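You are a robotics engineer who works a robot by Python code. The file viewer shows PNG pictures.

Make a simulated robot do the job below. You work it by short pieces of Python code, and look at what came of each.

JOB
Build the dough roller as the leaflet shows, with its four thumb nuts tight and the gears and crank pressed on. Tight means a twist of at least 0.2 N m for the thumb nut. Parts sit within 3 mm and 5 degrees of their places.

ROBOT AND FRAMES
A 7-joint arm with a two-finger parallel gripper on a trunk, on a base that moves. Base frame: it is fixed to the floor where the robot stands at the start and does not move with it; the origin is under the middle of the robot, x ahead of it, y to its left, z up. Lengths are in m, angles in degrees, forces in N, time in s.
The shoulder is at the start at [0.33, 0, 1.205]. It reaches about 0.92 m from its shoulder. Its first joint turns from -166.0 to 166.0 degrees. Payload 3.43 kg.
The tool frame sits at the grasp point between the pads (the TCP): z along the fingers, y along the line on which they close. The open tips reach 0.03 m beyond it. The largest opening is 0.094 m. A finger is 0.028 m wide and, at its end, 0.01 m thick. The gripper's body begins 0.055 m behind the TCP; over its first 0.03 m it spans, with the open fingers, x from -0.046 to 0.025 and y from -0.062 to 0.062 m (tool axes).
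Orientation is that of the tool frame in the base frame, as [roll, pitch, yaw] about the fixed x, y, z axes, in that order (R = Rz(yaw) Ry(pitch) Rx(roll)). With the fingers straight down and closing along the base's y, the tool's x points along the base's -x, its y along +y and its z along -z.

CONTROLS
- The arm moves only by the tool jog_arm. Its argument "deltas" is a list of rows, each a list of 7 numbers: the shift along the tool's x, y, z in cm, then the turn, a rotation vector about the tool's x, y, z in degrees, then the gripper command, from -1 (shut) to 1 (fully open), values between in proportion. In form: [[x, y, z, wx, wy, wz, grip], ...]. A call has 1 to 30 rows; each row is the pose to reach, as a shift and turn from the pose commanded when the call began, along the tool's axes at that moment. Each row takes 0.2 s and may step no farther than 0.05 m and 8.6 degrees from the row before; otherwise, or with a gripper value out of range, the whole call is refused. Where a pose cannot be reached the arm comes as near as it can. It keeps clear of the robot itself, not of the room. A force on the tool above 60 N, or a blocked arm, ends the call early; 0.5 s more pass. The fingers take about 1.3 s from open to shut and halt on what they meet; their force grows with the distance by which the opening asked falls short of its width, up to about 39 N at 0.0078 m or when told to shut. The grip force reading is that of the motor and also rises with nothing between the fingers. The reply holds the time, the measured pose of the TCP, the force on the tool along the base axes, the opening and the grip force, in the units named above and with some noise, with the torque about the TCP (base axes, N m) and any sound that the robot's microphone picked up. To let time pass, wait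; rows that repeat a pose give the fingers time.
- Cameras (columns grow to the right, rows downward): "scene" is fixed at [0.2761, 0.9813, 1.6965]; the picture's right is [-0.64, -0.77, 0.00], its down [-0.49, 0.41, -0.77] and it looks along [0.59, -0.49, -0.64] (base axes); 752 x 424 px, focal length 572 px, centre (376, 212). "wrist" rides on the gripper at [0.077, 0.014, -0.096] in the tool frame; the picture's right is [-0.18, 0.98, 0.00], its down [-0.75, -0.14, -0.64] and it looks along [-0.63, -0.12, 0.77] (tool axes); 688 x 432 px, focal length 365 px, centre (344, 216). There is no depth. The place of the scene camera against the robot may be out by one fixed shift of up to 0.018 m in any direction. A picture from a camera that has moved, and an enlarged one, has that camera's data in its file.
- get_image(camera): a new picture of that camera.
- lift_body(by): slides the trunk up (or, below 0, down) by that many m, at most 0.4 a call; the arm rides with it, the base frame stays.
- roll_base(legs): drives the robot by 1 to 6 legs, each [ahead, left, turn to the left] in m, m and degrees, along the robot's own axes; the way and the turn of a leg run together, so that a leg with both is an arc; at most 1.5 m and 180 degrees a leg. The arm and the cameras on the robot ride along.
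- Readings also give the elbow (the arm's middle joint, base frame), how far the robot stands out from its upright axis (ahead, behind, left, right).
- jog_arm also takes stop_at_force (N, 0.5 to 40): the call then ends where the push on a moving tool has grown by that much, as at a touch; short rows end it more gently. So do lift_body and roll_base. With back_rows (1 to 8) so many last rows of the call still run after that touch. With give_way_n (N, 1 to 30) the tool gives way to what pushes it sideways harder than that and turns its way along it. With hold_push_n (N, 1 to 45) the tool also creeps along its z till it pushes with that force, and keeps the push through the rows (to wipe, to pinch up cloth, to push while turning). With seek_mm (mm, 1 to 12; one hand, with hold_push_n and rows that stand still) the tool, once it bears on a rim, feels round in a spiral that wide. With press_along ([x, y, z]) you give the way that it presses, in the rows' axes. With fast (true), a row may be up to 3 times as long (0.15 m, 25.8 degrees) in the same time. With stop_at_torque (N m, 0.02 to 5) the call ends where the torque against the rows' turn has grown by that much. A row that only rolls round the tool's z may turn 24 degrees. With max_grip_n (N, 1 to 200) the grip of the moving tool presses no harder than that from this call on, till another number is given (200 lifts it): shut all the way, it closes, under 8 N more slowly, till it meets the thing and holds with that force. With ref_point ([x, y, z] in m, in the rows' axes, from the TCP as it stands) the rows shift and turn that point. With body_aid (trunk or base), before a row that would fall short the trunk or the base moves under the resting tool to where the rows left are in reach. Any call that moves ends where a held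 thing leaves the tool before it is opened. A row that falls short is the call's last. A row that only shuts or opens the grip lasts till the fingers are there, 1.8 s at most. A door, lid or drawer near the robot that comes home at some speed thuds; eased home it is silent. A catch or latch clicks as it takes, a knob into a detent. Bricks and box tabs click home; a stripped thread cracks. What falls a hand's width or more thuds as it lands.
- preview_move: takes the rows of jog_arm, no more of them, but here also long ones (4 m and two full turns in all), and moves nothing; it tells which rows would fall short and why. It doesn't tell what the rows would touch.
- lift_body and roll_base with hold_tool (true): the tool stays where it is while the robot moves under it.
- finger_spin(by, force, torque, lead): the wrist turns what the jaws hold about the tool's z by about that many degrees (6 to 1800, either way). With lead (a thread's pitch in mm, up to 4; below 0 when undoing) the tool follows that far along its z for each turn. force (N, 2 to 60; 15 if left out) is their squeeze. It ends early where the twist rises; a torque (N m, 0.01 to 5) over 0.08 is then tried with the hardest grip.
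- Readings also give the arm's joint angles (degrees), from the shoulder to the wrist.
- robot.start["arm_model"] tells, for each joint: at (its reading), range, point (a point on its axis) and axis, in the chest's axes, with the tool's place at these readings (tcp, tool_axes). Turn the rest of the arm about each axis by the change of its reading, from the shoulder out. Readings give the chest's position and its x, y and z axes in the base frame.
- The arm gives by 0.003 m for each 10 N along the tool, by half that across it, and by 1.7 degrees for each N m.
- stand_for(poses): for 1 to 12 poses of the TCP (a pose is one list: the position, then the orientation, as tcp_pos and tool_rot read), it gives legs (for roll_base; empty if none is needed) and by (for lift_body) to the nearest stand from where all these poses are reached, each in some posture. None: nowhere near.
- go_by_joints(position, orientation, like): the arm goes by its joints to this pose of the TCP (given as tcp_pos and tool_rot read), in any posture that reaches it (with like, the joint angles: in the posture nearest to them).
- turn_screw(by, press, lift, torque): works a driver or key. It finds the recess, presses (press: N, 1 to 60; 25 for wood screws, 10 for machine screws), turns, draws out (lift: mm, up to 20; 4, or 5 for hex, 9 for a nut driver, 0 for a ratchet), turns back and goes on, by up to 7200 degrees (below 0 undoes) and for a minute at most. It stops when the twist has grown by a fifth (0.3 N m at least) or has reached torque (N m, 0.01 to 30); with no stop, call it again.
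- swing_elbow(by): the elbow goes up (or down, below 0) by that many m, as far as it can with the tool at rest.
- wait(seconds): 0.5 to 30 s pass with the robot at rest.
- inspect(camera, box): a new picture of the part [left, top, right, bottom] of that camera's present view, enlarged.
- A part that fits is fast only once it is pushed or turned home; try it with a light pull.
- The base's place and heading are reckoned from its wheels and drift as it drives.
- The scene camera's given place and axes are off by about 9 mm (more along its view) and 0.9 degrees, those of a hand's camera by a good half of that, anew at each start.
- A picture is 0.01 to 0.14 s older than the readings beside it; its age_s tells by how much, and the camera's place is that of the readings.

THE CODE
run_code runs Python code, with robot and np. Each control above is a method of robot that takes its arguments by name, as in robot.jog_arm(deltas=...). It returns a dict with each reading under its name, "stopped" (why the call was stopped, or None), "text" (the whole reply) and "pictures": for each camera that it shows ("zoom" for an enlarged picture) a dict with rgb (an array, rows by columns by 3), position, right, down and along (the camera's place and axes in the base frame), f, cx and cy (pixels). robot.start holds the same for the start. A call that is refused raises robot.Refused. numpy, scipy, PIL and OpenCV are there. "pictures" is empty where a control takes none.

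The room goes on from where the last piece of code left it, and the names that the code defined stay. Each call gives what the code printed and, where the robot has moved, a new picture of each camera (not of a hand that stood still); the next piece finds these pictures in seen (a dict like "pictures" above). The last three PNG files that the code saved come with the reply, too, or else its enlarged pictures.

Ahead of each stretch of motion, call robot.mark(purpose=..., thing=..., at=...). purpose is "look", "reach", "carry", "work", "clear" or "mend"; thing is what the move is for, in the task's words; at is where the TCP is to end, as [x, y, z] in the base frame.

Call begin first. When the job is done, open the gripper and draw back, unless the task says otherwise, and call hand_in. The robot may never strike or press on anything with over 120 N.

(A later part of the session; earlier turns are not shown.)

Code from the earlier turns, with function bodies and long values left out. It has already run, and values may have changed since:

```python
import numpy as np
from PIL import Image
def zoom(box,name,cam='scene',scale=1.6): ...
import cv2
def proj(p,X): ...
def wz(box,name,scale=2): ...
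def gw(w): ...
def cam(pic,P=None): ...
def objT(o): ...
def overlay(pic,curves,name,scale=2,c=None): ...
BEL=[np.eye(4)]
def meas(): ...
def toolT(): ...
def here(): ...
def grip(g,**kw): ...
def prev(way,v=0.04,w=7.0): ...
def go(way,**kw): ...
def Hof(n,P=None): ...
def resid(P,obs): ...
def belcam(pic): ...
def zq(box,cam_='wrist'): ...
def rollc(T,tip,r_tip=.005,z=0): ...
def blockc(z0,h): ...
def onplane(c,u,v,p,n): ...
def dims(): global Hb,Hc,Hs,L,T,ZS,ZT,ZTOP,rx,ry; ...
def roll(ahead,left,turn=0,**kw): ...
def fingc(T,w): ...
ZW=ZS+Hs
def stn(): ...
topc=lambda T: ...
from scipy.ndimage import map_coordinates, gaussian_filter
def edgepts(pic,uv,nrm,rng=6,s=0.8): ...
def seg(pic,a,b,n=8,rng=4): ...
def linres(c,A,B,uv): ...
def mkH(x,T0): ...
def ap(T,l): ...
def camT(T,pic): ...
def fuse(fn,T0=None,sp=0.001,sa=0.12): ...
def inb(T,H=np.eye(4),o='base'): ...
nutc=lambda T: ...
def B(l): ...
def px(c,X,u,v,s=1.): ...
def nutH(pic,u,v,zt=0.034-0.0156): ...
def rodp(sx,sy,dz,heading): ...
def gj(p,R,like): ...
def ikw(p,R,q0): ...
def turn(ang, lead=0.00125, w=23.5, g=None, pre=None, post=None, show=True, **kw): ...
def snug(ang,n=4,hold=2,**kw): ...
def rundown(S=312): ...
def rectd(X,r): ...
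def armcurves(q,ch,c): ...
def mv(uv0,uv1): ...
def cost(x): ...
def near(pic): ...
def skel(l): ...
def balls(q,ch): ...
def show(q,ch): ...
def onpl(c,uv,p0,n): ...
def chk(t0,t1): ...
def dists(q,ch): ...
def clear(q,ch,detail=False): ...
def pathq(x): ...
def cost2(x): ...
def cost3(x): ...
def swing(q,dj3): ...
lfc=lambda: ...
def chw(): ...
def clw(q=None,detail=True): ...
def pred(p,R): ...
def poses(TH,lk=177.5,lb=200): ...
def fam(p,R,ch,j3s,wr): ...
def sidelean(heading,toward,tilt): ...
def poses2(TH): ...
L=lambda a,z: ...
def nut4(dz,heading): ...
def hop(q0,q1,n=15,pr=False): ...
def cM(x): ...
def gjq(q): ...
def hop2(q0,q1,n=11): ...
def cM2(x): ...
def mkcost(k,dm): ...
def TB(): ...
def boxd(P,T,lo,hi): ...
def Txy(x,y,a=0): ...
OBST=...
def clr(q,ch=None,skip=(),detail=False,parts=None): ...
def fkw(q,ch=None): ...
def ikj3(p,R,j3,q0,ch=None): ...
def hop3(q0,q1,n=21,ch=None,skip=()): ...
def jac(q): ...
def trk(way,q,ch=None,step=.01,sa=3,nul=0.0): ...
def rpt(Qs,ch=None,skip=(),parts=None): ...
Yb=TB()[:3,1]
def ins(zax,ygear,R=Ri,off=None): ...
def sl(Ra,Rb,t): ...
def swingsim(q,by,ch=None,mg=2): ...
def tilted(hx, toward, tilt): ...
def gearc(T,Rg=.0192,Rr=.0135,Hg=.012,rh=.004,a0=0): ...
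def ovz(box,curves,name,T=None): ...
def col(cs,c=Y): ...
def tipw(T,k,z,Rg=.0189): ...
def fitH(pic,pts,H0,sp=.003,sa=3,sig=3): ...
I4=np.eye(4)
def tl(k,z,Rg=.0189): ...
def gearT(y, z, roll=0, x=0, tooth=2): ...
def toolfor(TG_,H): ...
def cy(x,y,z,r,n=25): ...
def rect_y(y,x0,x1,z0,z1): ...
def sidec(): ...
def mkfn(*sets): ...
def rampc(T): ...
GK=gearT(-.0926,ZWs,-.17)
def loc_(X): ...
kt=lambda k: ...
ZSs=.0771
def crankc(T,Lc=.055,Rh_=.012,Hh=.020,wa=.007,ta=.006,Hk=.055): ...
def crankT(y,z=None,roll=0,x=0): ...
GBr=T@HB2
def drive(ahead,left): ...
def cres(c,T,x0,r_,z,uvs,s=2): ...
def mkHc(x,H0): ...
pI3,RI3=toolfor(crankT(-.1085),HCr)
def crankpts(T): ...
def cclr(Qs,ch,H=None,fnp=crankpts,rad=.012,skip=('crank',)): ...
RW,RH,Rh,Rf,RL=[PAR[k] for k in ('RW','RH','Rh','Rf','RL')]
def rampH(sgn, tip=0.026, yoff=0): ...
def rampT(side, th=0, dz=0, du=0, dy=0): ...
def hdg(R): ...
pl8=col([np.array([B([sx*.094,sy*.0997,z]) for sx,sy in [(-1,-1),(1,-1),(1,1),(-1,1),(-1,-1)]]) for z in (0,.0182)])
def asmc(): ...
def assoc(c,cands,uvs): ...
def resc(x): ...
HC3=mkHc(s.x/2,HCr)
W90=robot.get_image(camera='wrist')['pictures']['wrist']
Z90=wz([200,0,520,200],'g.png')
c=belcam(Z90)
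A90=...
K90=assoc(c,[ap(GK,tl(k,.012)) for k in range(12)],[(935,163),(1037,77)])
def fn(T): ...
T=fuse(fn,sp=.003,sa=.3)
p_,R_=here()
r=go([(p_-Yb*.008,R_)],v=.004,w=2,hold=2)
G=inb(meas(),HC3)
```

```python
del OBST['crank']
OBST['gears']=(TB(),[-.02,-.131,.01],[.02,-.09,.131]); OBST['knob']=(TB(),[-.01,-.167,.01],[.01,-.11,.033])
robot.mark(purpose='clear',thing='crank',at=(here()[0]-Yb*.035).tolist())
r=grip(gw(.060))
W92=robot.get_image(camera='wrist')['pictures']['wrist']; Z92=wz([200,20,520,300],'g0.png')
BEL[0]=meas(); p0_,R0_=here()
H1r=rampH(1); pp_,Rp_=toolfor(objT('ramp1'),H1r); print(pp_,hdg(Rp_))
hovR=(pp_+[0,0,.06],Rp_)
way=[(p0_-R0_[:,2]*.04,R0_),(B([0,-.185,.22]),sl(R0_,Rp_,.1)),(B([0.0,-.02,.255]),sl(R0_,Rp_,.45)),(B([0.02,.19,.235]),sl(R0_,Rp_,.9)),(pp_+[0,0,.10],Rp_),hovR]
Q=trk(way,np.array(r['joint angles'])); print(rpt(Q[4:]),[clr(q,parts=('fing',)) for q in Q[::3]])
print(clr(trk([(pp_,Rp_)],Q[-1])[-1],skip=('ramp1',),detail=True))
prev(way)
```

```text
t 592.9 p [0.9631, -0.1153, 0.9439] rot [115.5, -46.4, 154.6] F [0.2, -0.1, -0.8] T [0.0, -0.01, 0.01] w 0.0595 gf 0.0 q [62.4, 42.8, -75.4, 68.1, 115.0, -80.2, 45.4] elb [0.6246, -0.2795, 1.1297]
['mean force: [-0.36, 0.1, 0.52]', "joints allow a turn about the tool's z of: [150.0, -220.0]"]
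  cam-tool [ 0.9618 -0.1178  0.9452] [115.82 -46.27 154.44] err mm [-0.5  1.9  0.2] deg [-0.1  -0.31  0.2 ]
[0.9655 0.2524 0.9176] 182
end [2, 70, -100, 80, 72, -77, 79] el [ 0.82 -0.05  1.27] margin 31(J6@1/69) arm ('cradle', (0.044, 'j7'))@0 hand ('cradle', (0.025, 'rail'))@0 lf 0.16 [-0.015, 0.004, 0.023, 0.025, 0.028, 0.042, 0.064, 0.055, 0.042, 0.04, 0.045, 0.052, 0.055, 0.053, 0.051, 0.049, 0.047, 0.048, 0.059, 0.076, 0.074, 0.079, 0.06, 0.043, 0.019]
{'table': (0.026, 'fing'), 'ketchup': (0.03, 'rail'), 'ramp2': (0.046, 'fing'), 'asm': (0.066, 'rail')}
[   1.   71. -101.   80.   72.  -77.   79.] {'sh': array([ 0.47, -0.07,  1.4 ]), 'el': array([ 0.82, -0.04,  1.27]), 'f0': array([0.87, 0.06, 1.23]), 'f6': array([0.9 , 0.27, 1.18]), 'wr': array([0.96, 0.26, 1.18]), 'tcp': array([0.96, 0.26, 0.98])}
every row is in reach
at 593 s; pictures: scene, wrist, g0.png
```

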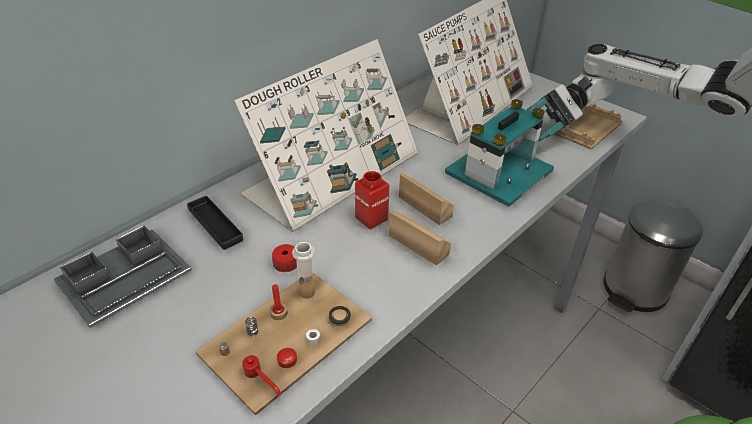

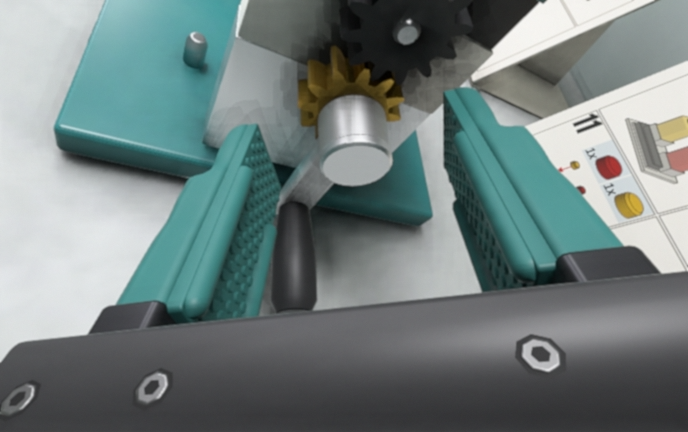

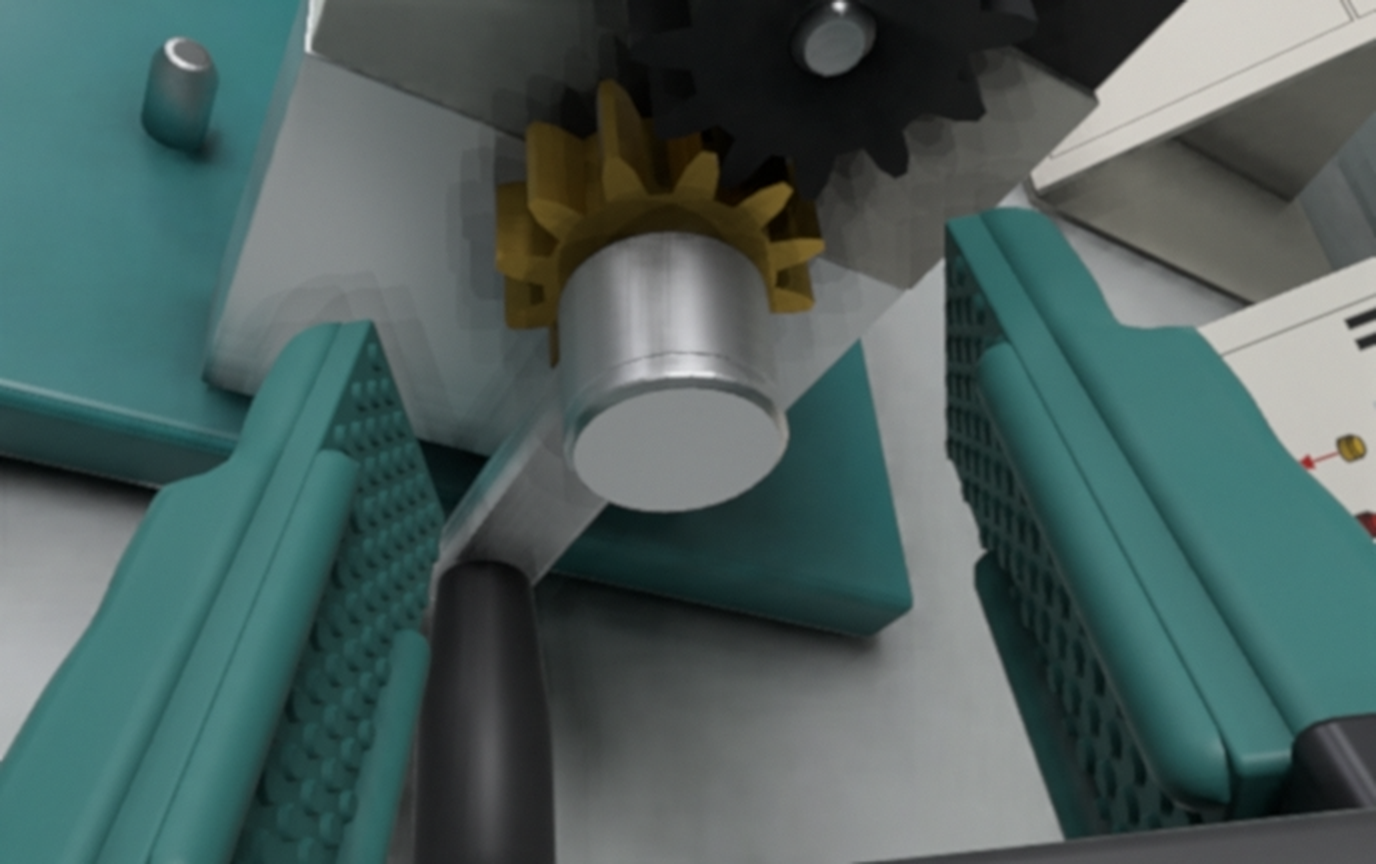

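```python
cI=camT(I4,W92)
for x_ in (.0137,.011):
    print(x_,[tuple(np.round(onpl(cI,uv,np.array([x_,0,0]),np.array([1.,0,0]))[1:]*1000-[29.75,0],1)) for uv in [(444,90),(478,90),(498,124),(524,126),(555,165),(622,250),(642,248),(660,274),(556,258),(456,132),(520,272)]])
    print(x_,[tuple(np.round(onpl(cI,uv,np.array([x_,0,0]),np.array([1.,0,0]))[1:]*1000+[29.75,0],1)) for uv in [(258,125),(232,130),(212,169),(188,178),(165,225),(117,304),(100,309),(88,333),(165,302)]])
for x_ in (.015,.02,.025):
    print('rail',x_,[tuple(np.round(onpl(cI,uv,np.array([x_,0,0]),np.array([1.,0,0]))[1:]*1000,1)) for uv in [(18,343),(0,362),(344,308),(688,272),(19,398),(153,387),(541,354)]])
robot.mark(purpose='reach',thing='first ramp',at=pp_.tolist())
r=go(way,v=.04,w=7,hold=2)
W93=robot.get_image(camera='wrist')['pictures']['wrist']
overlay(W93,col(rampc(objT('ramp1'))+rampc(objT('ramp2')))+pl8,'o.png',c=camT(meas(),W93))
```

```text
0.0137 [(np.float64(1.5), np.float64(31.0)), (np.float64(10.9), np.float64(26.6)), (np.float64(9.8), np.float64(3.6)), (np.float64(15.2), np.float64(0.5)), (np.float64(14.9), np.float64(-17.8)), (np.float64(14.5), np.float64(-43.2)), (np.float64(17.4), np.float64(-43.3)), (np.float64(16.8), np.float64(-48.6)), (np.float64(4.4), np.float64(-43.3)), (np.float64(-1.1), np.float64(2.9)), (np.float64(-2.0), np.float64(-45.3))]
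0.0137 [(np.float64(-0.8), np.float64(28.7)), (np.float64(-9.9), np.float64(28.2)), (np.float64(-9.8), np.float64(3.9)), (np.float64(-16.1), np.float64(1.0)), (np.float64(-14.7), np.float64(-19.4)), (np.float64(-15.3), np.float64(-42.2)), (np.float64(-18.4), np.float64(-42.9)), (np.float64(-17.8), np.float64(-48.2)), (np.float64(-5.0), np.float64(-43.1))]
0.011 [(np.float64(2.8), np.float64(37.4)), (np.float64(12.7), np.float64(32.8)), (np.float64(11.5), np.float64(8.5)), (np.float64(17.2), np.float64(5.2)), (np.float64(16.9), np.float64(-14.1)), (np.float64(16.5), np.float64(-40.9)), (np.float64(19.6), np.float64(-41.0)), (np.float64(18.9), np.float64(-46.6)), (np.float64(5.8), np.float64(-41.0)), (np.float64(0.1), np.float64(7.8)), (np.float64(-0.9), np.float64(-43.2))]
0.011 [(np.float64(-3.0), np.float64(34.9)), (np.float64(-12.6), np.float64(34.5)), (np.float64(-12.4), np.float64(8.8)), (np.float64(-19.1), np.float64(5.7)), (np.float64(-17.6), np.float64(-15.8)), (np.float64(-18.2), np.float64(-39.8)), (np.float64(-21.5), np.float64(-40.6)), (np.float64(-20.9), np.float64(-46.1)), (np.float64(-7.4), np.float64(-40.7))]
rail 0.015 [(np.float64(-59.6), np.float64(-49.7)), (np.float64(-60.3), np.float64(-53.1)), (np.float64(-0.7), np.float64(-49.6)), (np.float64(49.1), np.float64(-49.8)), (np.float64(-51.4), np.float64(-59.8)), (np.float64(-29.1), np.float64(-59.9)), (np.float64(25.1), np.float64(-60.0))]
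rail 0.02 [(np.float64(-52.5), np.float64(-53.4)), (np.float64(-53.1), np.float64(-56.5)), (np.float64(0.2), np.float64(-53.3)), (np.float64(44.8), np.float64(-53.4)), (np.float64(-45.2), np.float64(-62.4)), (np.float64(-25.2), np.float64(-62.5)), (np.float64(23.3), np.float64(-62.6))]
rail 0.025 [(np.float64(-45.3), np.float64(-57.1)), (np.float64(-45.9), np.float64(-59.8)), (np.float64(1.1), np.float64(-57.0)), (np.float64(40.5), np.float64(-57.1)), (np.float64(-38.9), np.float64(-65.1)), (np.float64(-21.3), np.float64(-65.1)), (np.float64(21.5), np.float64(-65.2))]
t 597.4 p [0.9641, 0.261, 0.9786] rot [179.8, -0.1, -177.2] F [0.2, 0.9, -0.1] T [0.04, 0.02, -0.01] w 0.0595 gf 0.1 q [2.0, 70.2, -99.9, 80.4, 71.8, -77.3, 79.1] elb [0.8205, -0.044, 1.2675]
['mean force: [0.41, -0.01, -0.33]', "joints allow a turn about the tool's z of: [120.0, -250.0]"]
  cam-tool [0.9639 0.2597 0.9792] [ 179.91    0.07 -177.33] err mm [ 1.8 -3.8  2. ] deg [ 0.15 -0.1  -0.18]
at 597 s; pictures: scene, wrist, o.png
```

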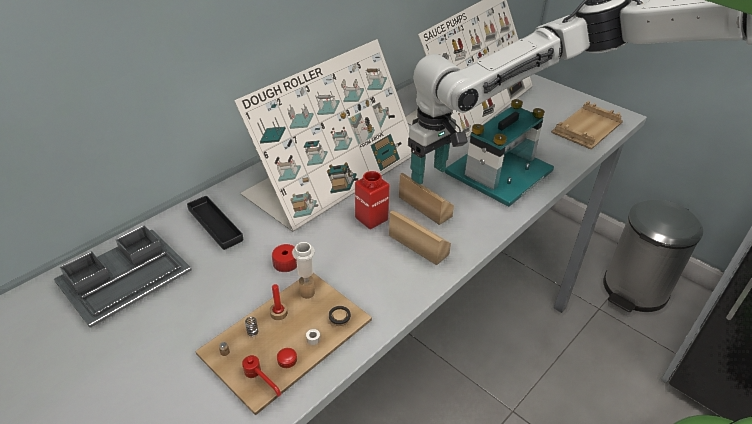

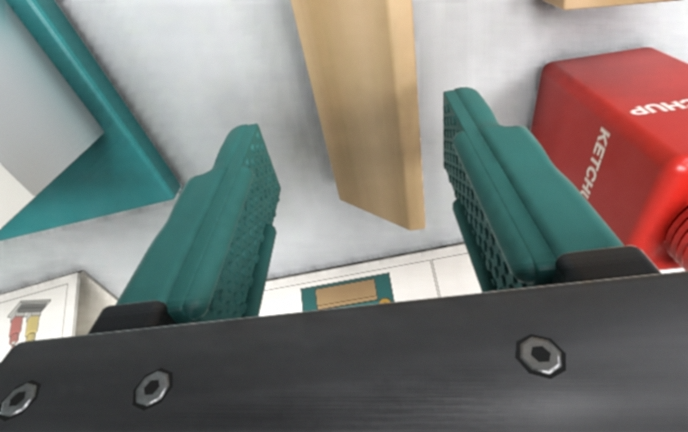

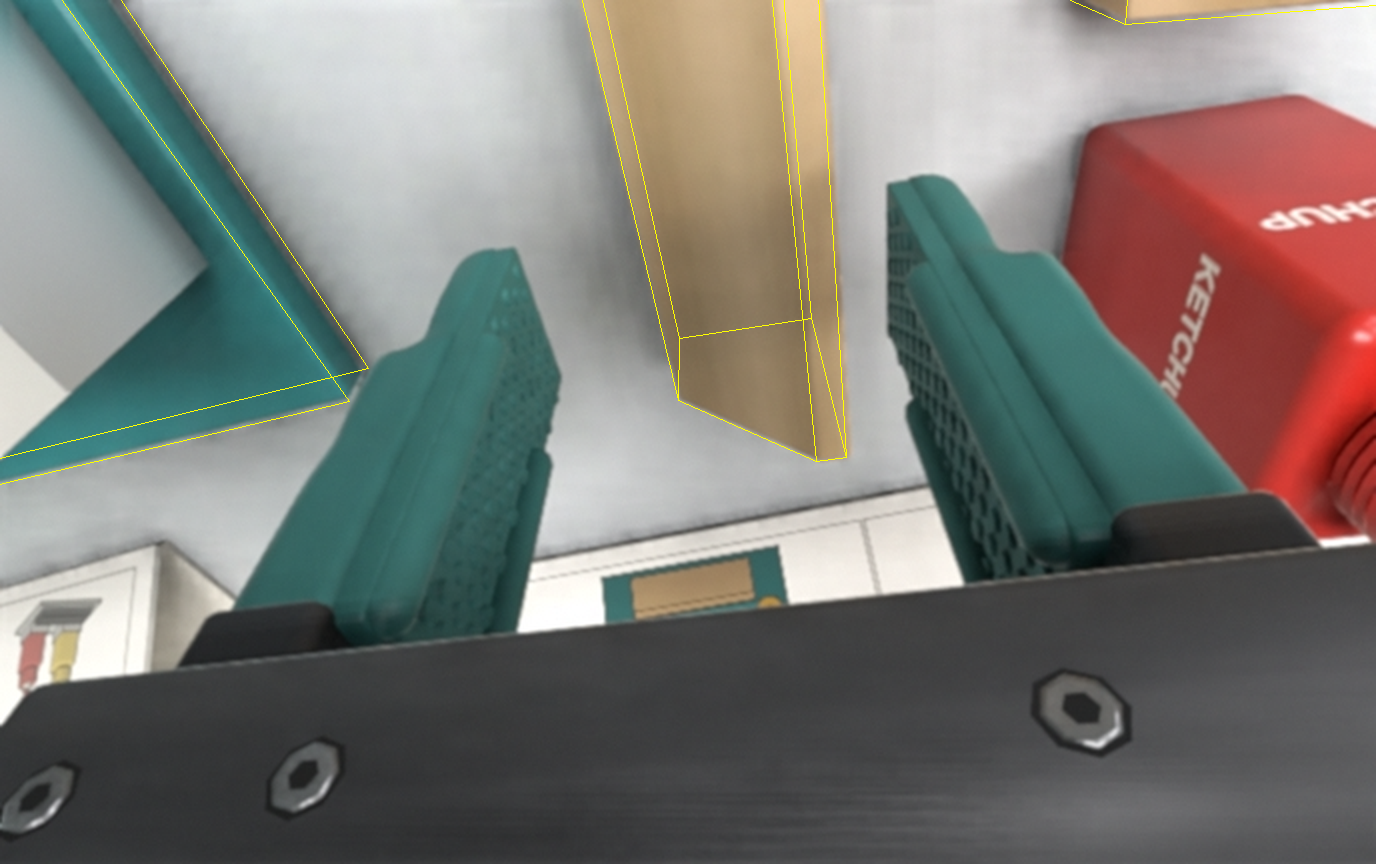

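```python
def handc(T,w,rh=.05,rx=.0225):
    bx=lambda lo,hi:[np.array([ap(T,p) for p in P]) for P in ([[(x,y,z) for x,y in [(lo[0],lo[1]),(hi[0],lo[1]),(hi[0],hi[1]),(lo[0],hi[1]),(lo[0],lo[1])]] for z in (lo[2],hi[2])]+[[(x,y,lo[2]),(x,y,hi[2])] for x in (lo[0],hi[0]) for y in (lo[1],hi[1])])]
    cs=bx([-rx,-rh,-.085],[rx,rh,-.055])
    for s_ in (1,-1):
        cs.append(np.array([ap(T,[.0137,s_*(w/2+a),z]) for a,z in [(0,.03),(.01,.03),(.01,.003),(.015,0),(.015,-.043),(.0175,-.043),(.0175,-.055),(0,-.055),(0,.03)]]))
    return cs
zs_=zoom([390,105,480,200],'hand.png','scene',2)
overlay(zs_,col(handc(meas(),.0595))+col(rampc(objT('ramp1')),(0,255,255)),'o.png',c=cam(zs_))
```

```text
at 597 s; pictures: hand.png, o.png
```

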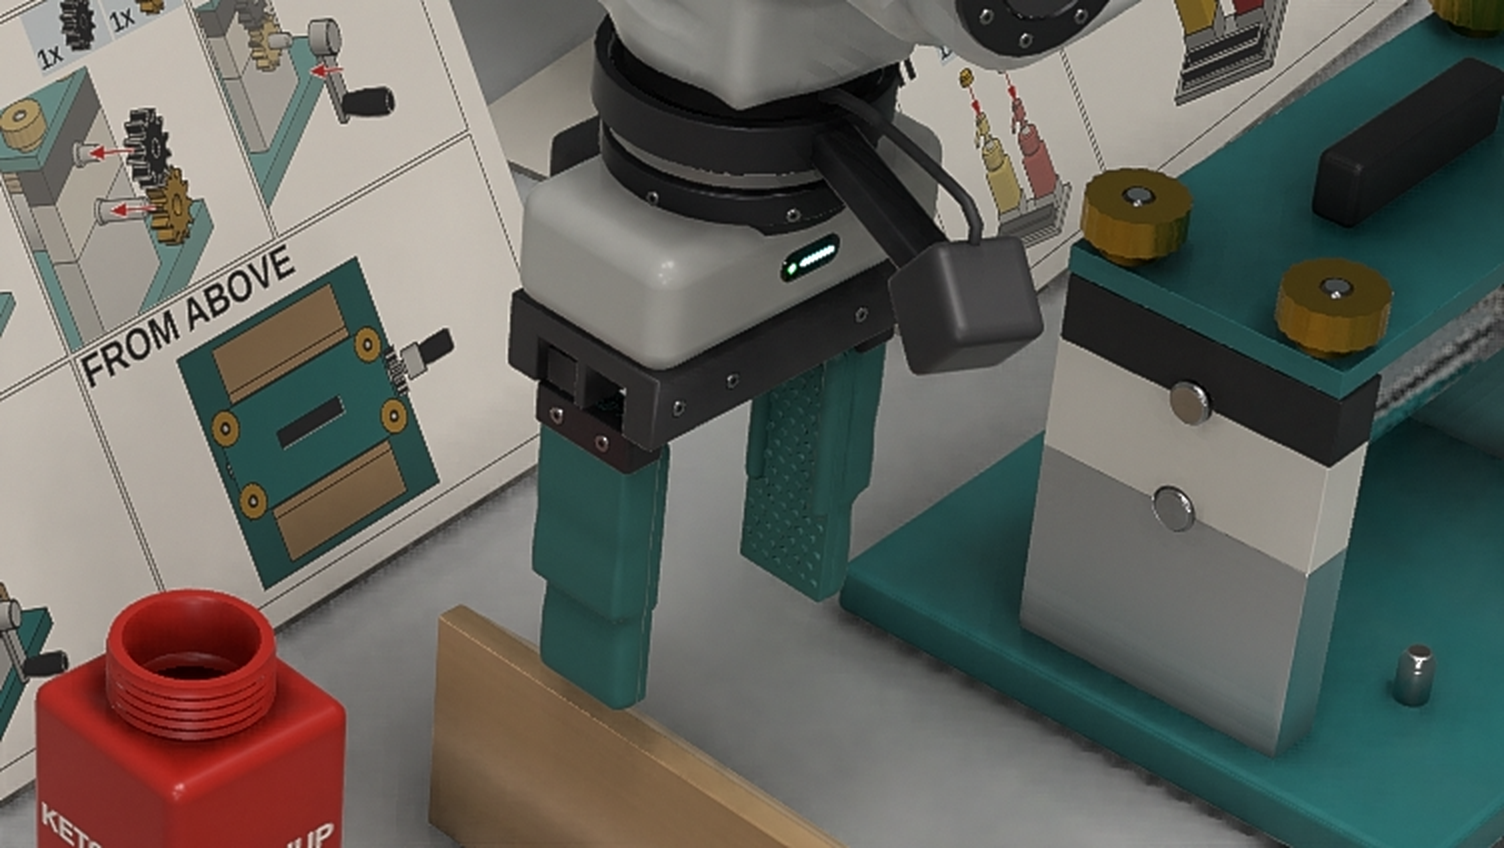

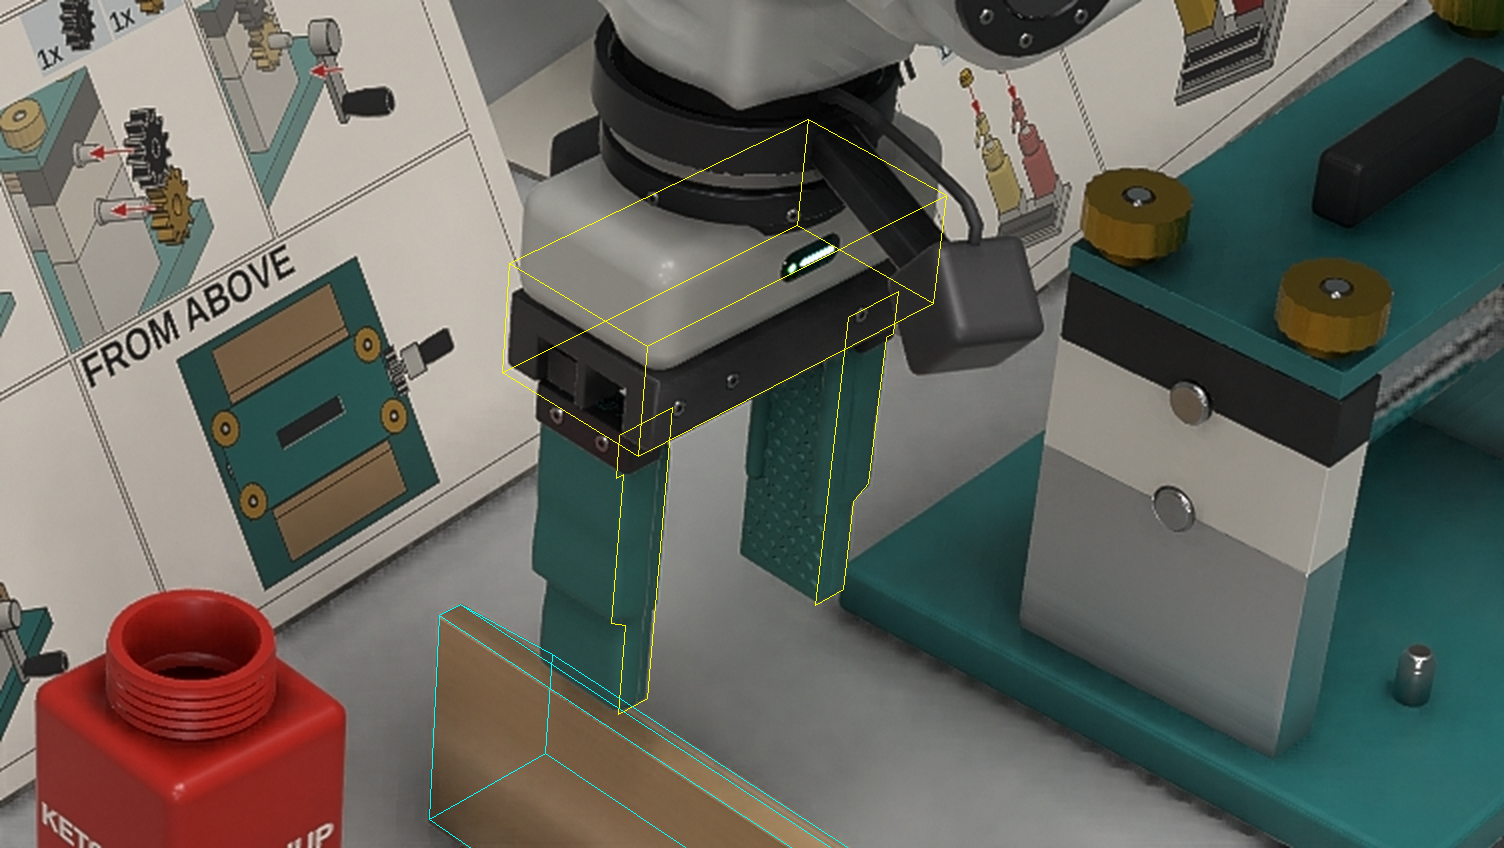

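```python
zl_=zoom([368,128,408,174],'fa.png','scene',2)
```

```text
at 597 s; pictures: fa.png
```

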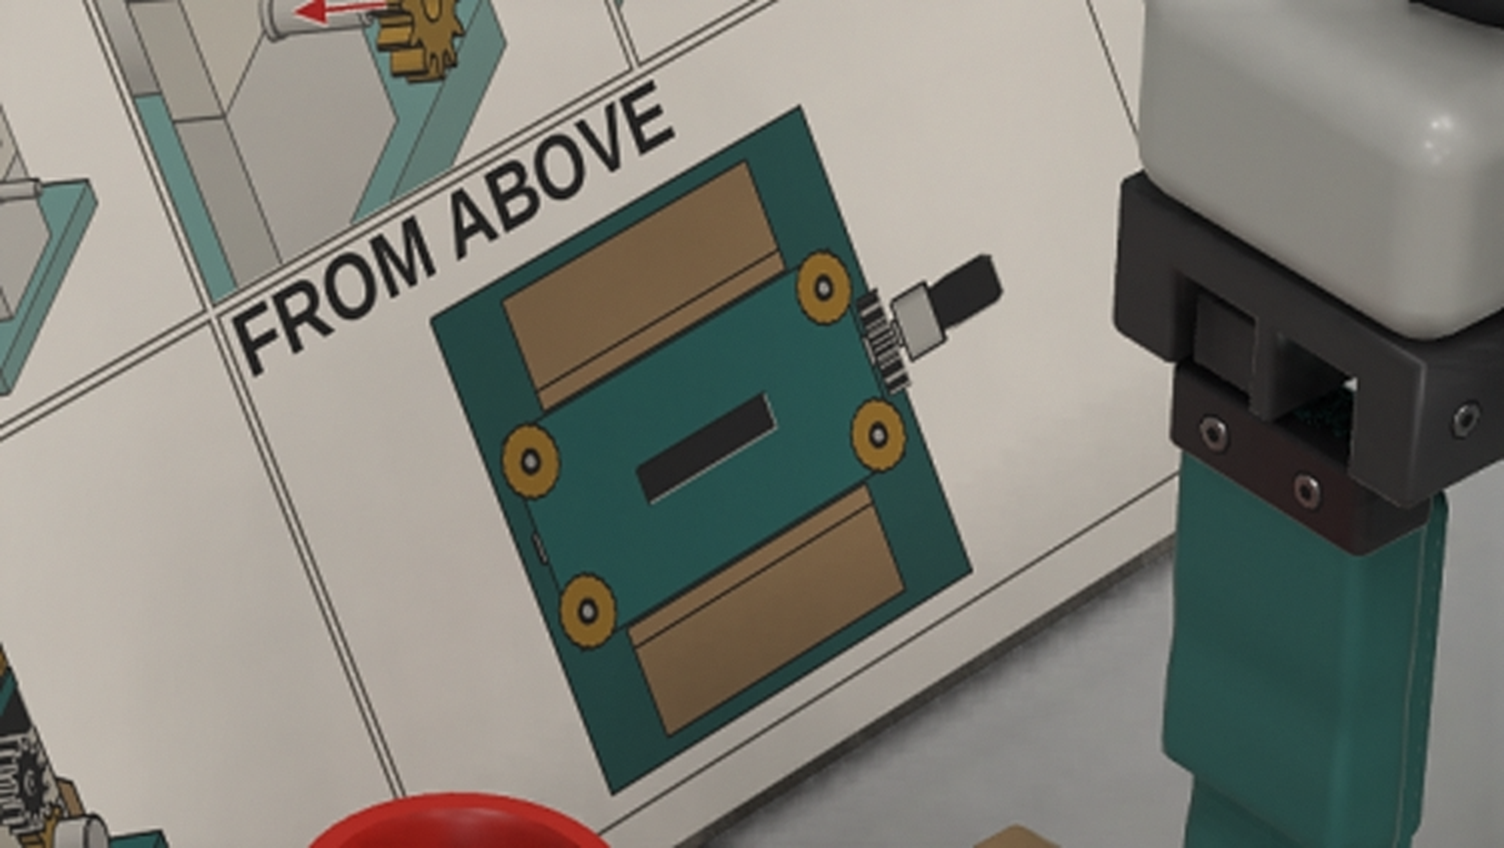

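```python
src=np.float32([(431,320),(801,107),(971,571),(612,794)]); dst=np.float32([(.094,.0997),(.094,-.0997),(-.094,-.0997),(-.094,.0997)])
Hh_=cv2.getPerspectiveTransform(src,dst)
for nme,uv in dict(nBL=(530,460),nBR=(823,288),nFR=(878,435),nFL=(587,611),rBo1=(502,301),rBo2=(746,160),rBr1=(536,391),rBr2=(779,249),rBi1=(544,411),rBi2=(785,268),rFi1=(627,629),rFi2=(867,484),rFr1=(635,648),rFr2=(873,502),rFo1=(668,737),rFo2=(905,590)).items():
    v=Hh_@[*uv,1]; print(nme,np.round(v[:2]/v[2]*1000,1))
# rectified profile across the ramps
sc=4000; M_=np.array([[0,-sc,400],[-sc,0,400],[0,0,1.]])@Hh_@np.diag([2,2,1.])
im_=cv2.warpPerspective(zl_['rgb'],M_,(800,800),flags=cv2.INTER_CUBIC).astype(float)
pr_=im_[:,200:600].mean(1)
g_=pr_[:,0]
from scipy.signal import find_peaks
d_=np.abs(np.gradient(gaussian_filter(g_,1))); pk_,_=find_peaks(d_,height=1.5)
print([(round((400-i)/4,1),round(float(np.gradient(g_)[i]),1)) for i in pk_])
Image.fromarray(im_.astype(np.uint8)).save('rect.png')
```

```text
nBL [30.5 80. ]
nBR [ 30.1 -79.3]
nFR [-29.5 -79.8]
nFL [-29.5  80.2]
rBo1 [87.  65.9]
rBo2 [ 87.  -65.7]
rBr1 [51.6 66. ]
rBr2 [ 51.5 -65.8]
rBi1 [43.6 65.8]
rBi2 [ 44.1 -65.4]
rFi1 [-43.2  65.7]
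rFi2 [-43.6 -66.4]
rFr1 [-51.   65.3]
rFr2 [-50.8 -66.1]
rFo1 [-86.7  65.6]
rFo2 [-86.7 -65.9]
[(np.float64(97.2), 2.5), (np.float64(95.5), -28.4), (np.float64(93.8), 4.1), (np.float64(88.8), -2.4), (np.float64(87.0), 15.3), (np.float64(52.5), -14.0), (np.float64(51.0), 14.4), (np.float64(44.2), -15.2), (np.float64(41.8), 3.4), (np.float64(8.2), -2.5), (np.float64(-5.5), 9.4), (np.float64(-7.2), -9.0), (np.float64(-40.5), -3.3), (np.float64(-43.0), 14.5), (np.float64(-49.8), -14.1), (np.float64(-51.2), 13.5), (np.float64(-85.8), -12.9), (np.float64(-87.2), 2.3), (np.float64(-92.5), -3.3), (np.float64(-94.2), 24.1), (np.float64(-96.2), -2.3)]
at 597 s; pictures: rect.png
```

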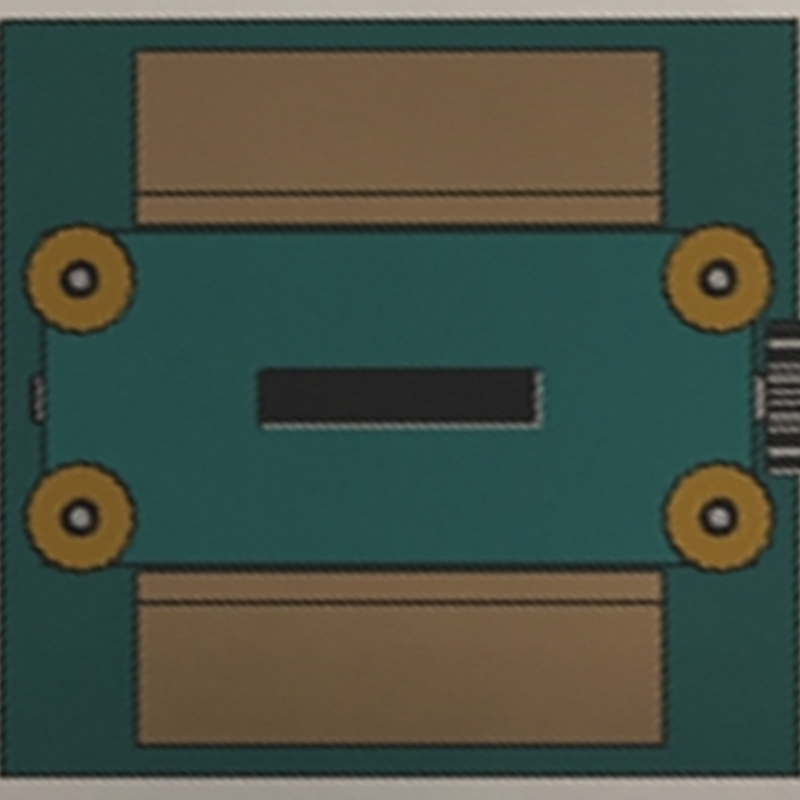

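```python
R1_=objT('ramp1')
def lin(c,A,Bp,u,v,s):
    a,b=np.array(proj(c,A))*2,np.array(proj(c,Bp))*2; t=(b-a)/np.linalg.norm(b-a)
    return np.array([(t[0]*(v-a[1])-t[1]*(u-a[0]))/s])
def fn(T):
    c=camT(T,W93); L=RL/2
    return [px(c,ap(R1_,l),u,v,2) for l,u,v in [((-RW,-L,Rh),680,400),((-Rf,-L,RH),820,459),((0,-L,RH),849,455)]]+[lin(c,ap(R1_,(0,-L,RH)),ap(R1_,(0,0,RH)),825,2,1.5),lin(c,ap(R1_,(-RW,-L,Rh)),ap(R1_,(-RW,0,Rh)),582,2,1.5),px(c,B([.094,.0997,.0182]),348,399,4),px(c,B([.0415,.089,.0182]),210,266,4)]
T=fuse(fn,sp=.002,sa=.25)
BEL[0]=T
H1r=rampH(1,.0265); pp_,Rp_=toolfor(R1_,H1r)
robot.mark(purpose='reach',thing='first ramp',at=pp_.tolist())
r=go([(pp_,Rp_)],v=.015,w=3,hold=2,stop_at_force=8)
W94=robot.get_image(camera='wrist')['pictures']['wrist']
overlay(W94,col(rampc(R1_))+pl8,'o.png',c=belcam(W94))
```

```text
fuse [ 1.3 -0.7 -1.5] [ 0.12 -0.08 -0.08] [-0.  -0.  -0.1  0.4  0.2  0.4  0.9 -1.1 -0.1  0.2 -0.5 -0.5]
t 600.4 p [0.9592, 0.2639, 0.918] rot [-179.9, -0.1, -176.9] F [-0.2, 0.1, 0.8] T [0.02, -0.02, 0.01] w 0.0595 gf 0.1 q [-1.8, 65.1, -101.9, 71.7, 69.1, -72.1, 76.1] elb [0.805, -0.0192, 1.2388]
['mean force: [0.02, 0.26, 0.0]', "joints allow a turn about the tool's z of: [100.0, -250.0]"]
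  cam-tool [0.9612 0.2635 0.9179] [-179.78    0.01 -176.85] err mm [-0.8  0.   0.2] deg [-0.16 -0.06  0.3 ]
at 600 s; pictures: scene, wrist, o.png
```

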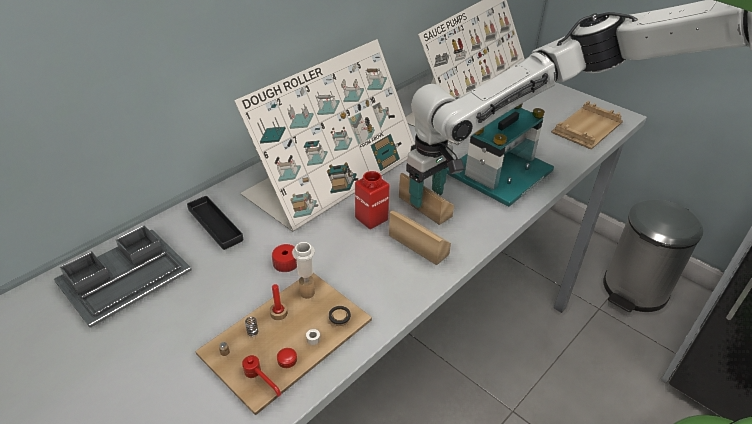

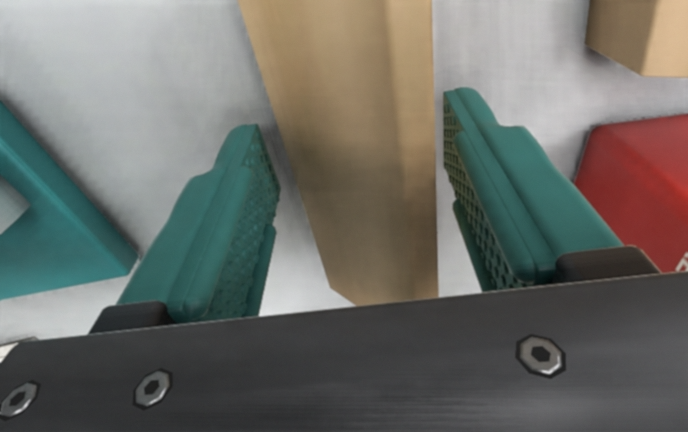

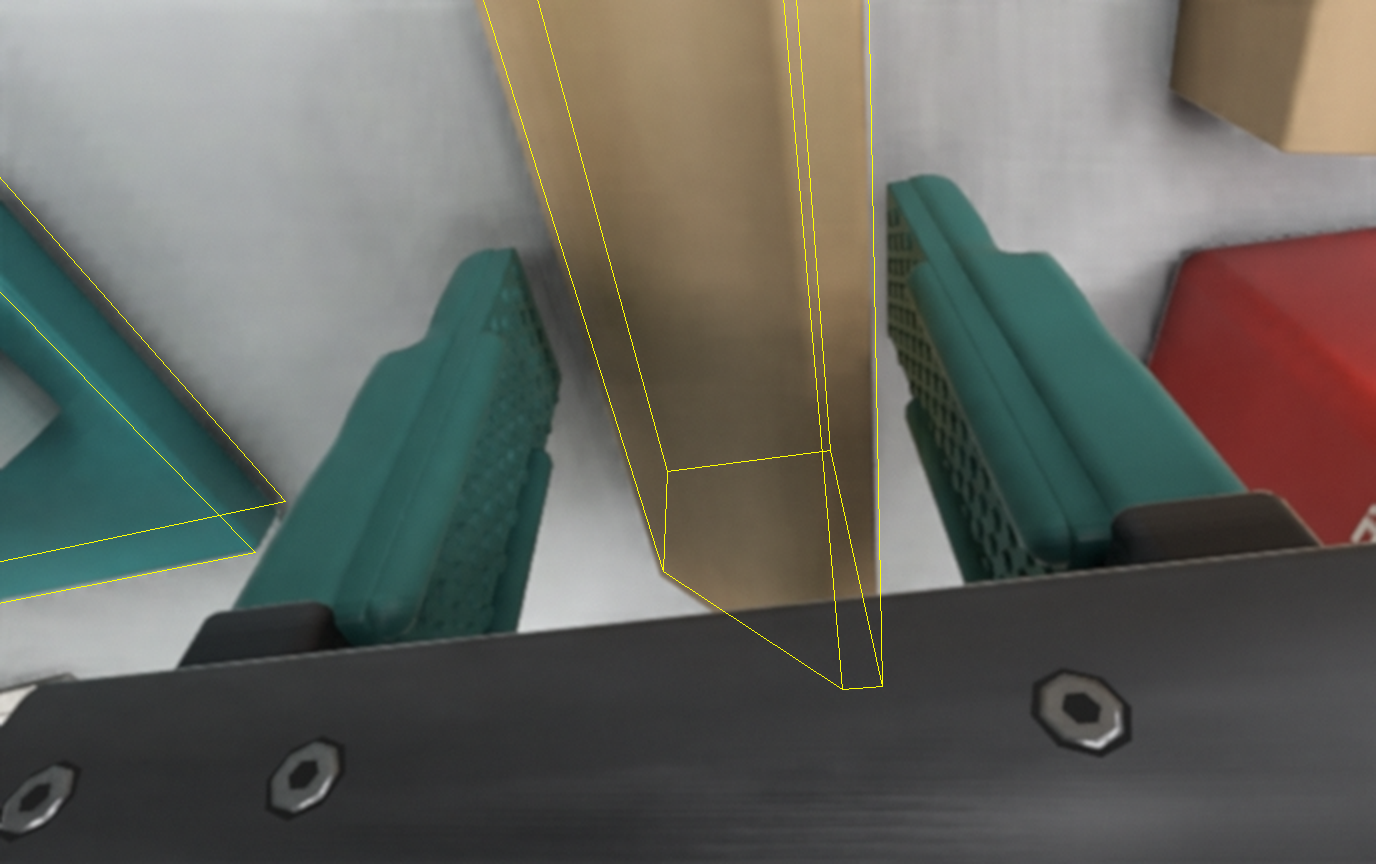

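```python
zs0=zoom([390,140,480,230],'s0.png','scene',2)
r=grip(-1,max_grip_n=22)
W95=robot.get_image(camera='wrist')['pictures']['wrist']
overlay(W95,col(rampc(R1_)),'o.png',c=belcam(W95))
zs1=zoom([390,140,480,230],'s1.png','scene',2)
overlay(zs1,col(rampc(R1_),(0,255,255)),'o2.png',c=cam(zs1))
```

```text
t 601.6 p [0.959, 0.2634, 0.9184] rot [-179.5, -0.3, -176.9] F [-0.3, -1.6, 0.5] T [-0.12, -0.04, -0.01] w 0.0455 gf 20.9 q [-1.8, 65.1, -101.9, 71.6, 69.1, -72.5, 76.1] elb [0.805, -0.0192, 1.2388]
['mean force: [-0.25, -0.43, 0.83]', "joints allow a turn about the tool's z of: [100.0, -250.0]"]
  cam-tool [0.9604 0.2636 0.9188] [-179.46   -0.08 -176.97] err mm [-1.6  0.1  1.2] deg [-0.49  0.02  0.19]
at 602 s; pictures: scene, wrist, o.png, s1.png, o2.png
```

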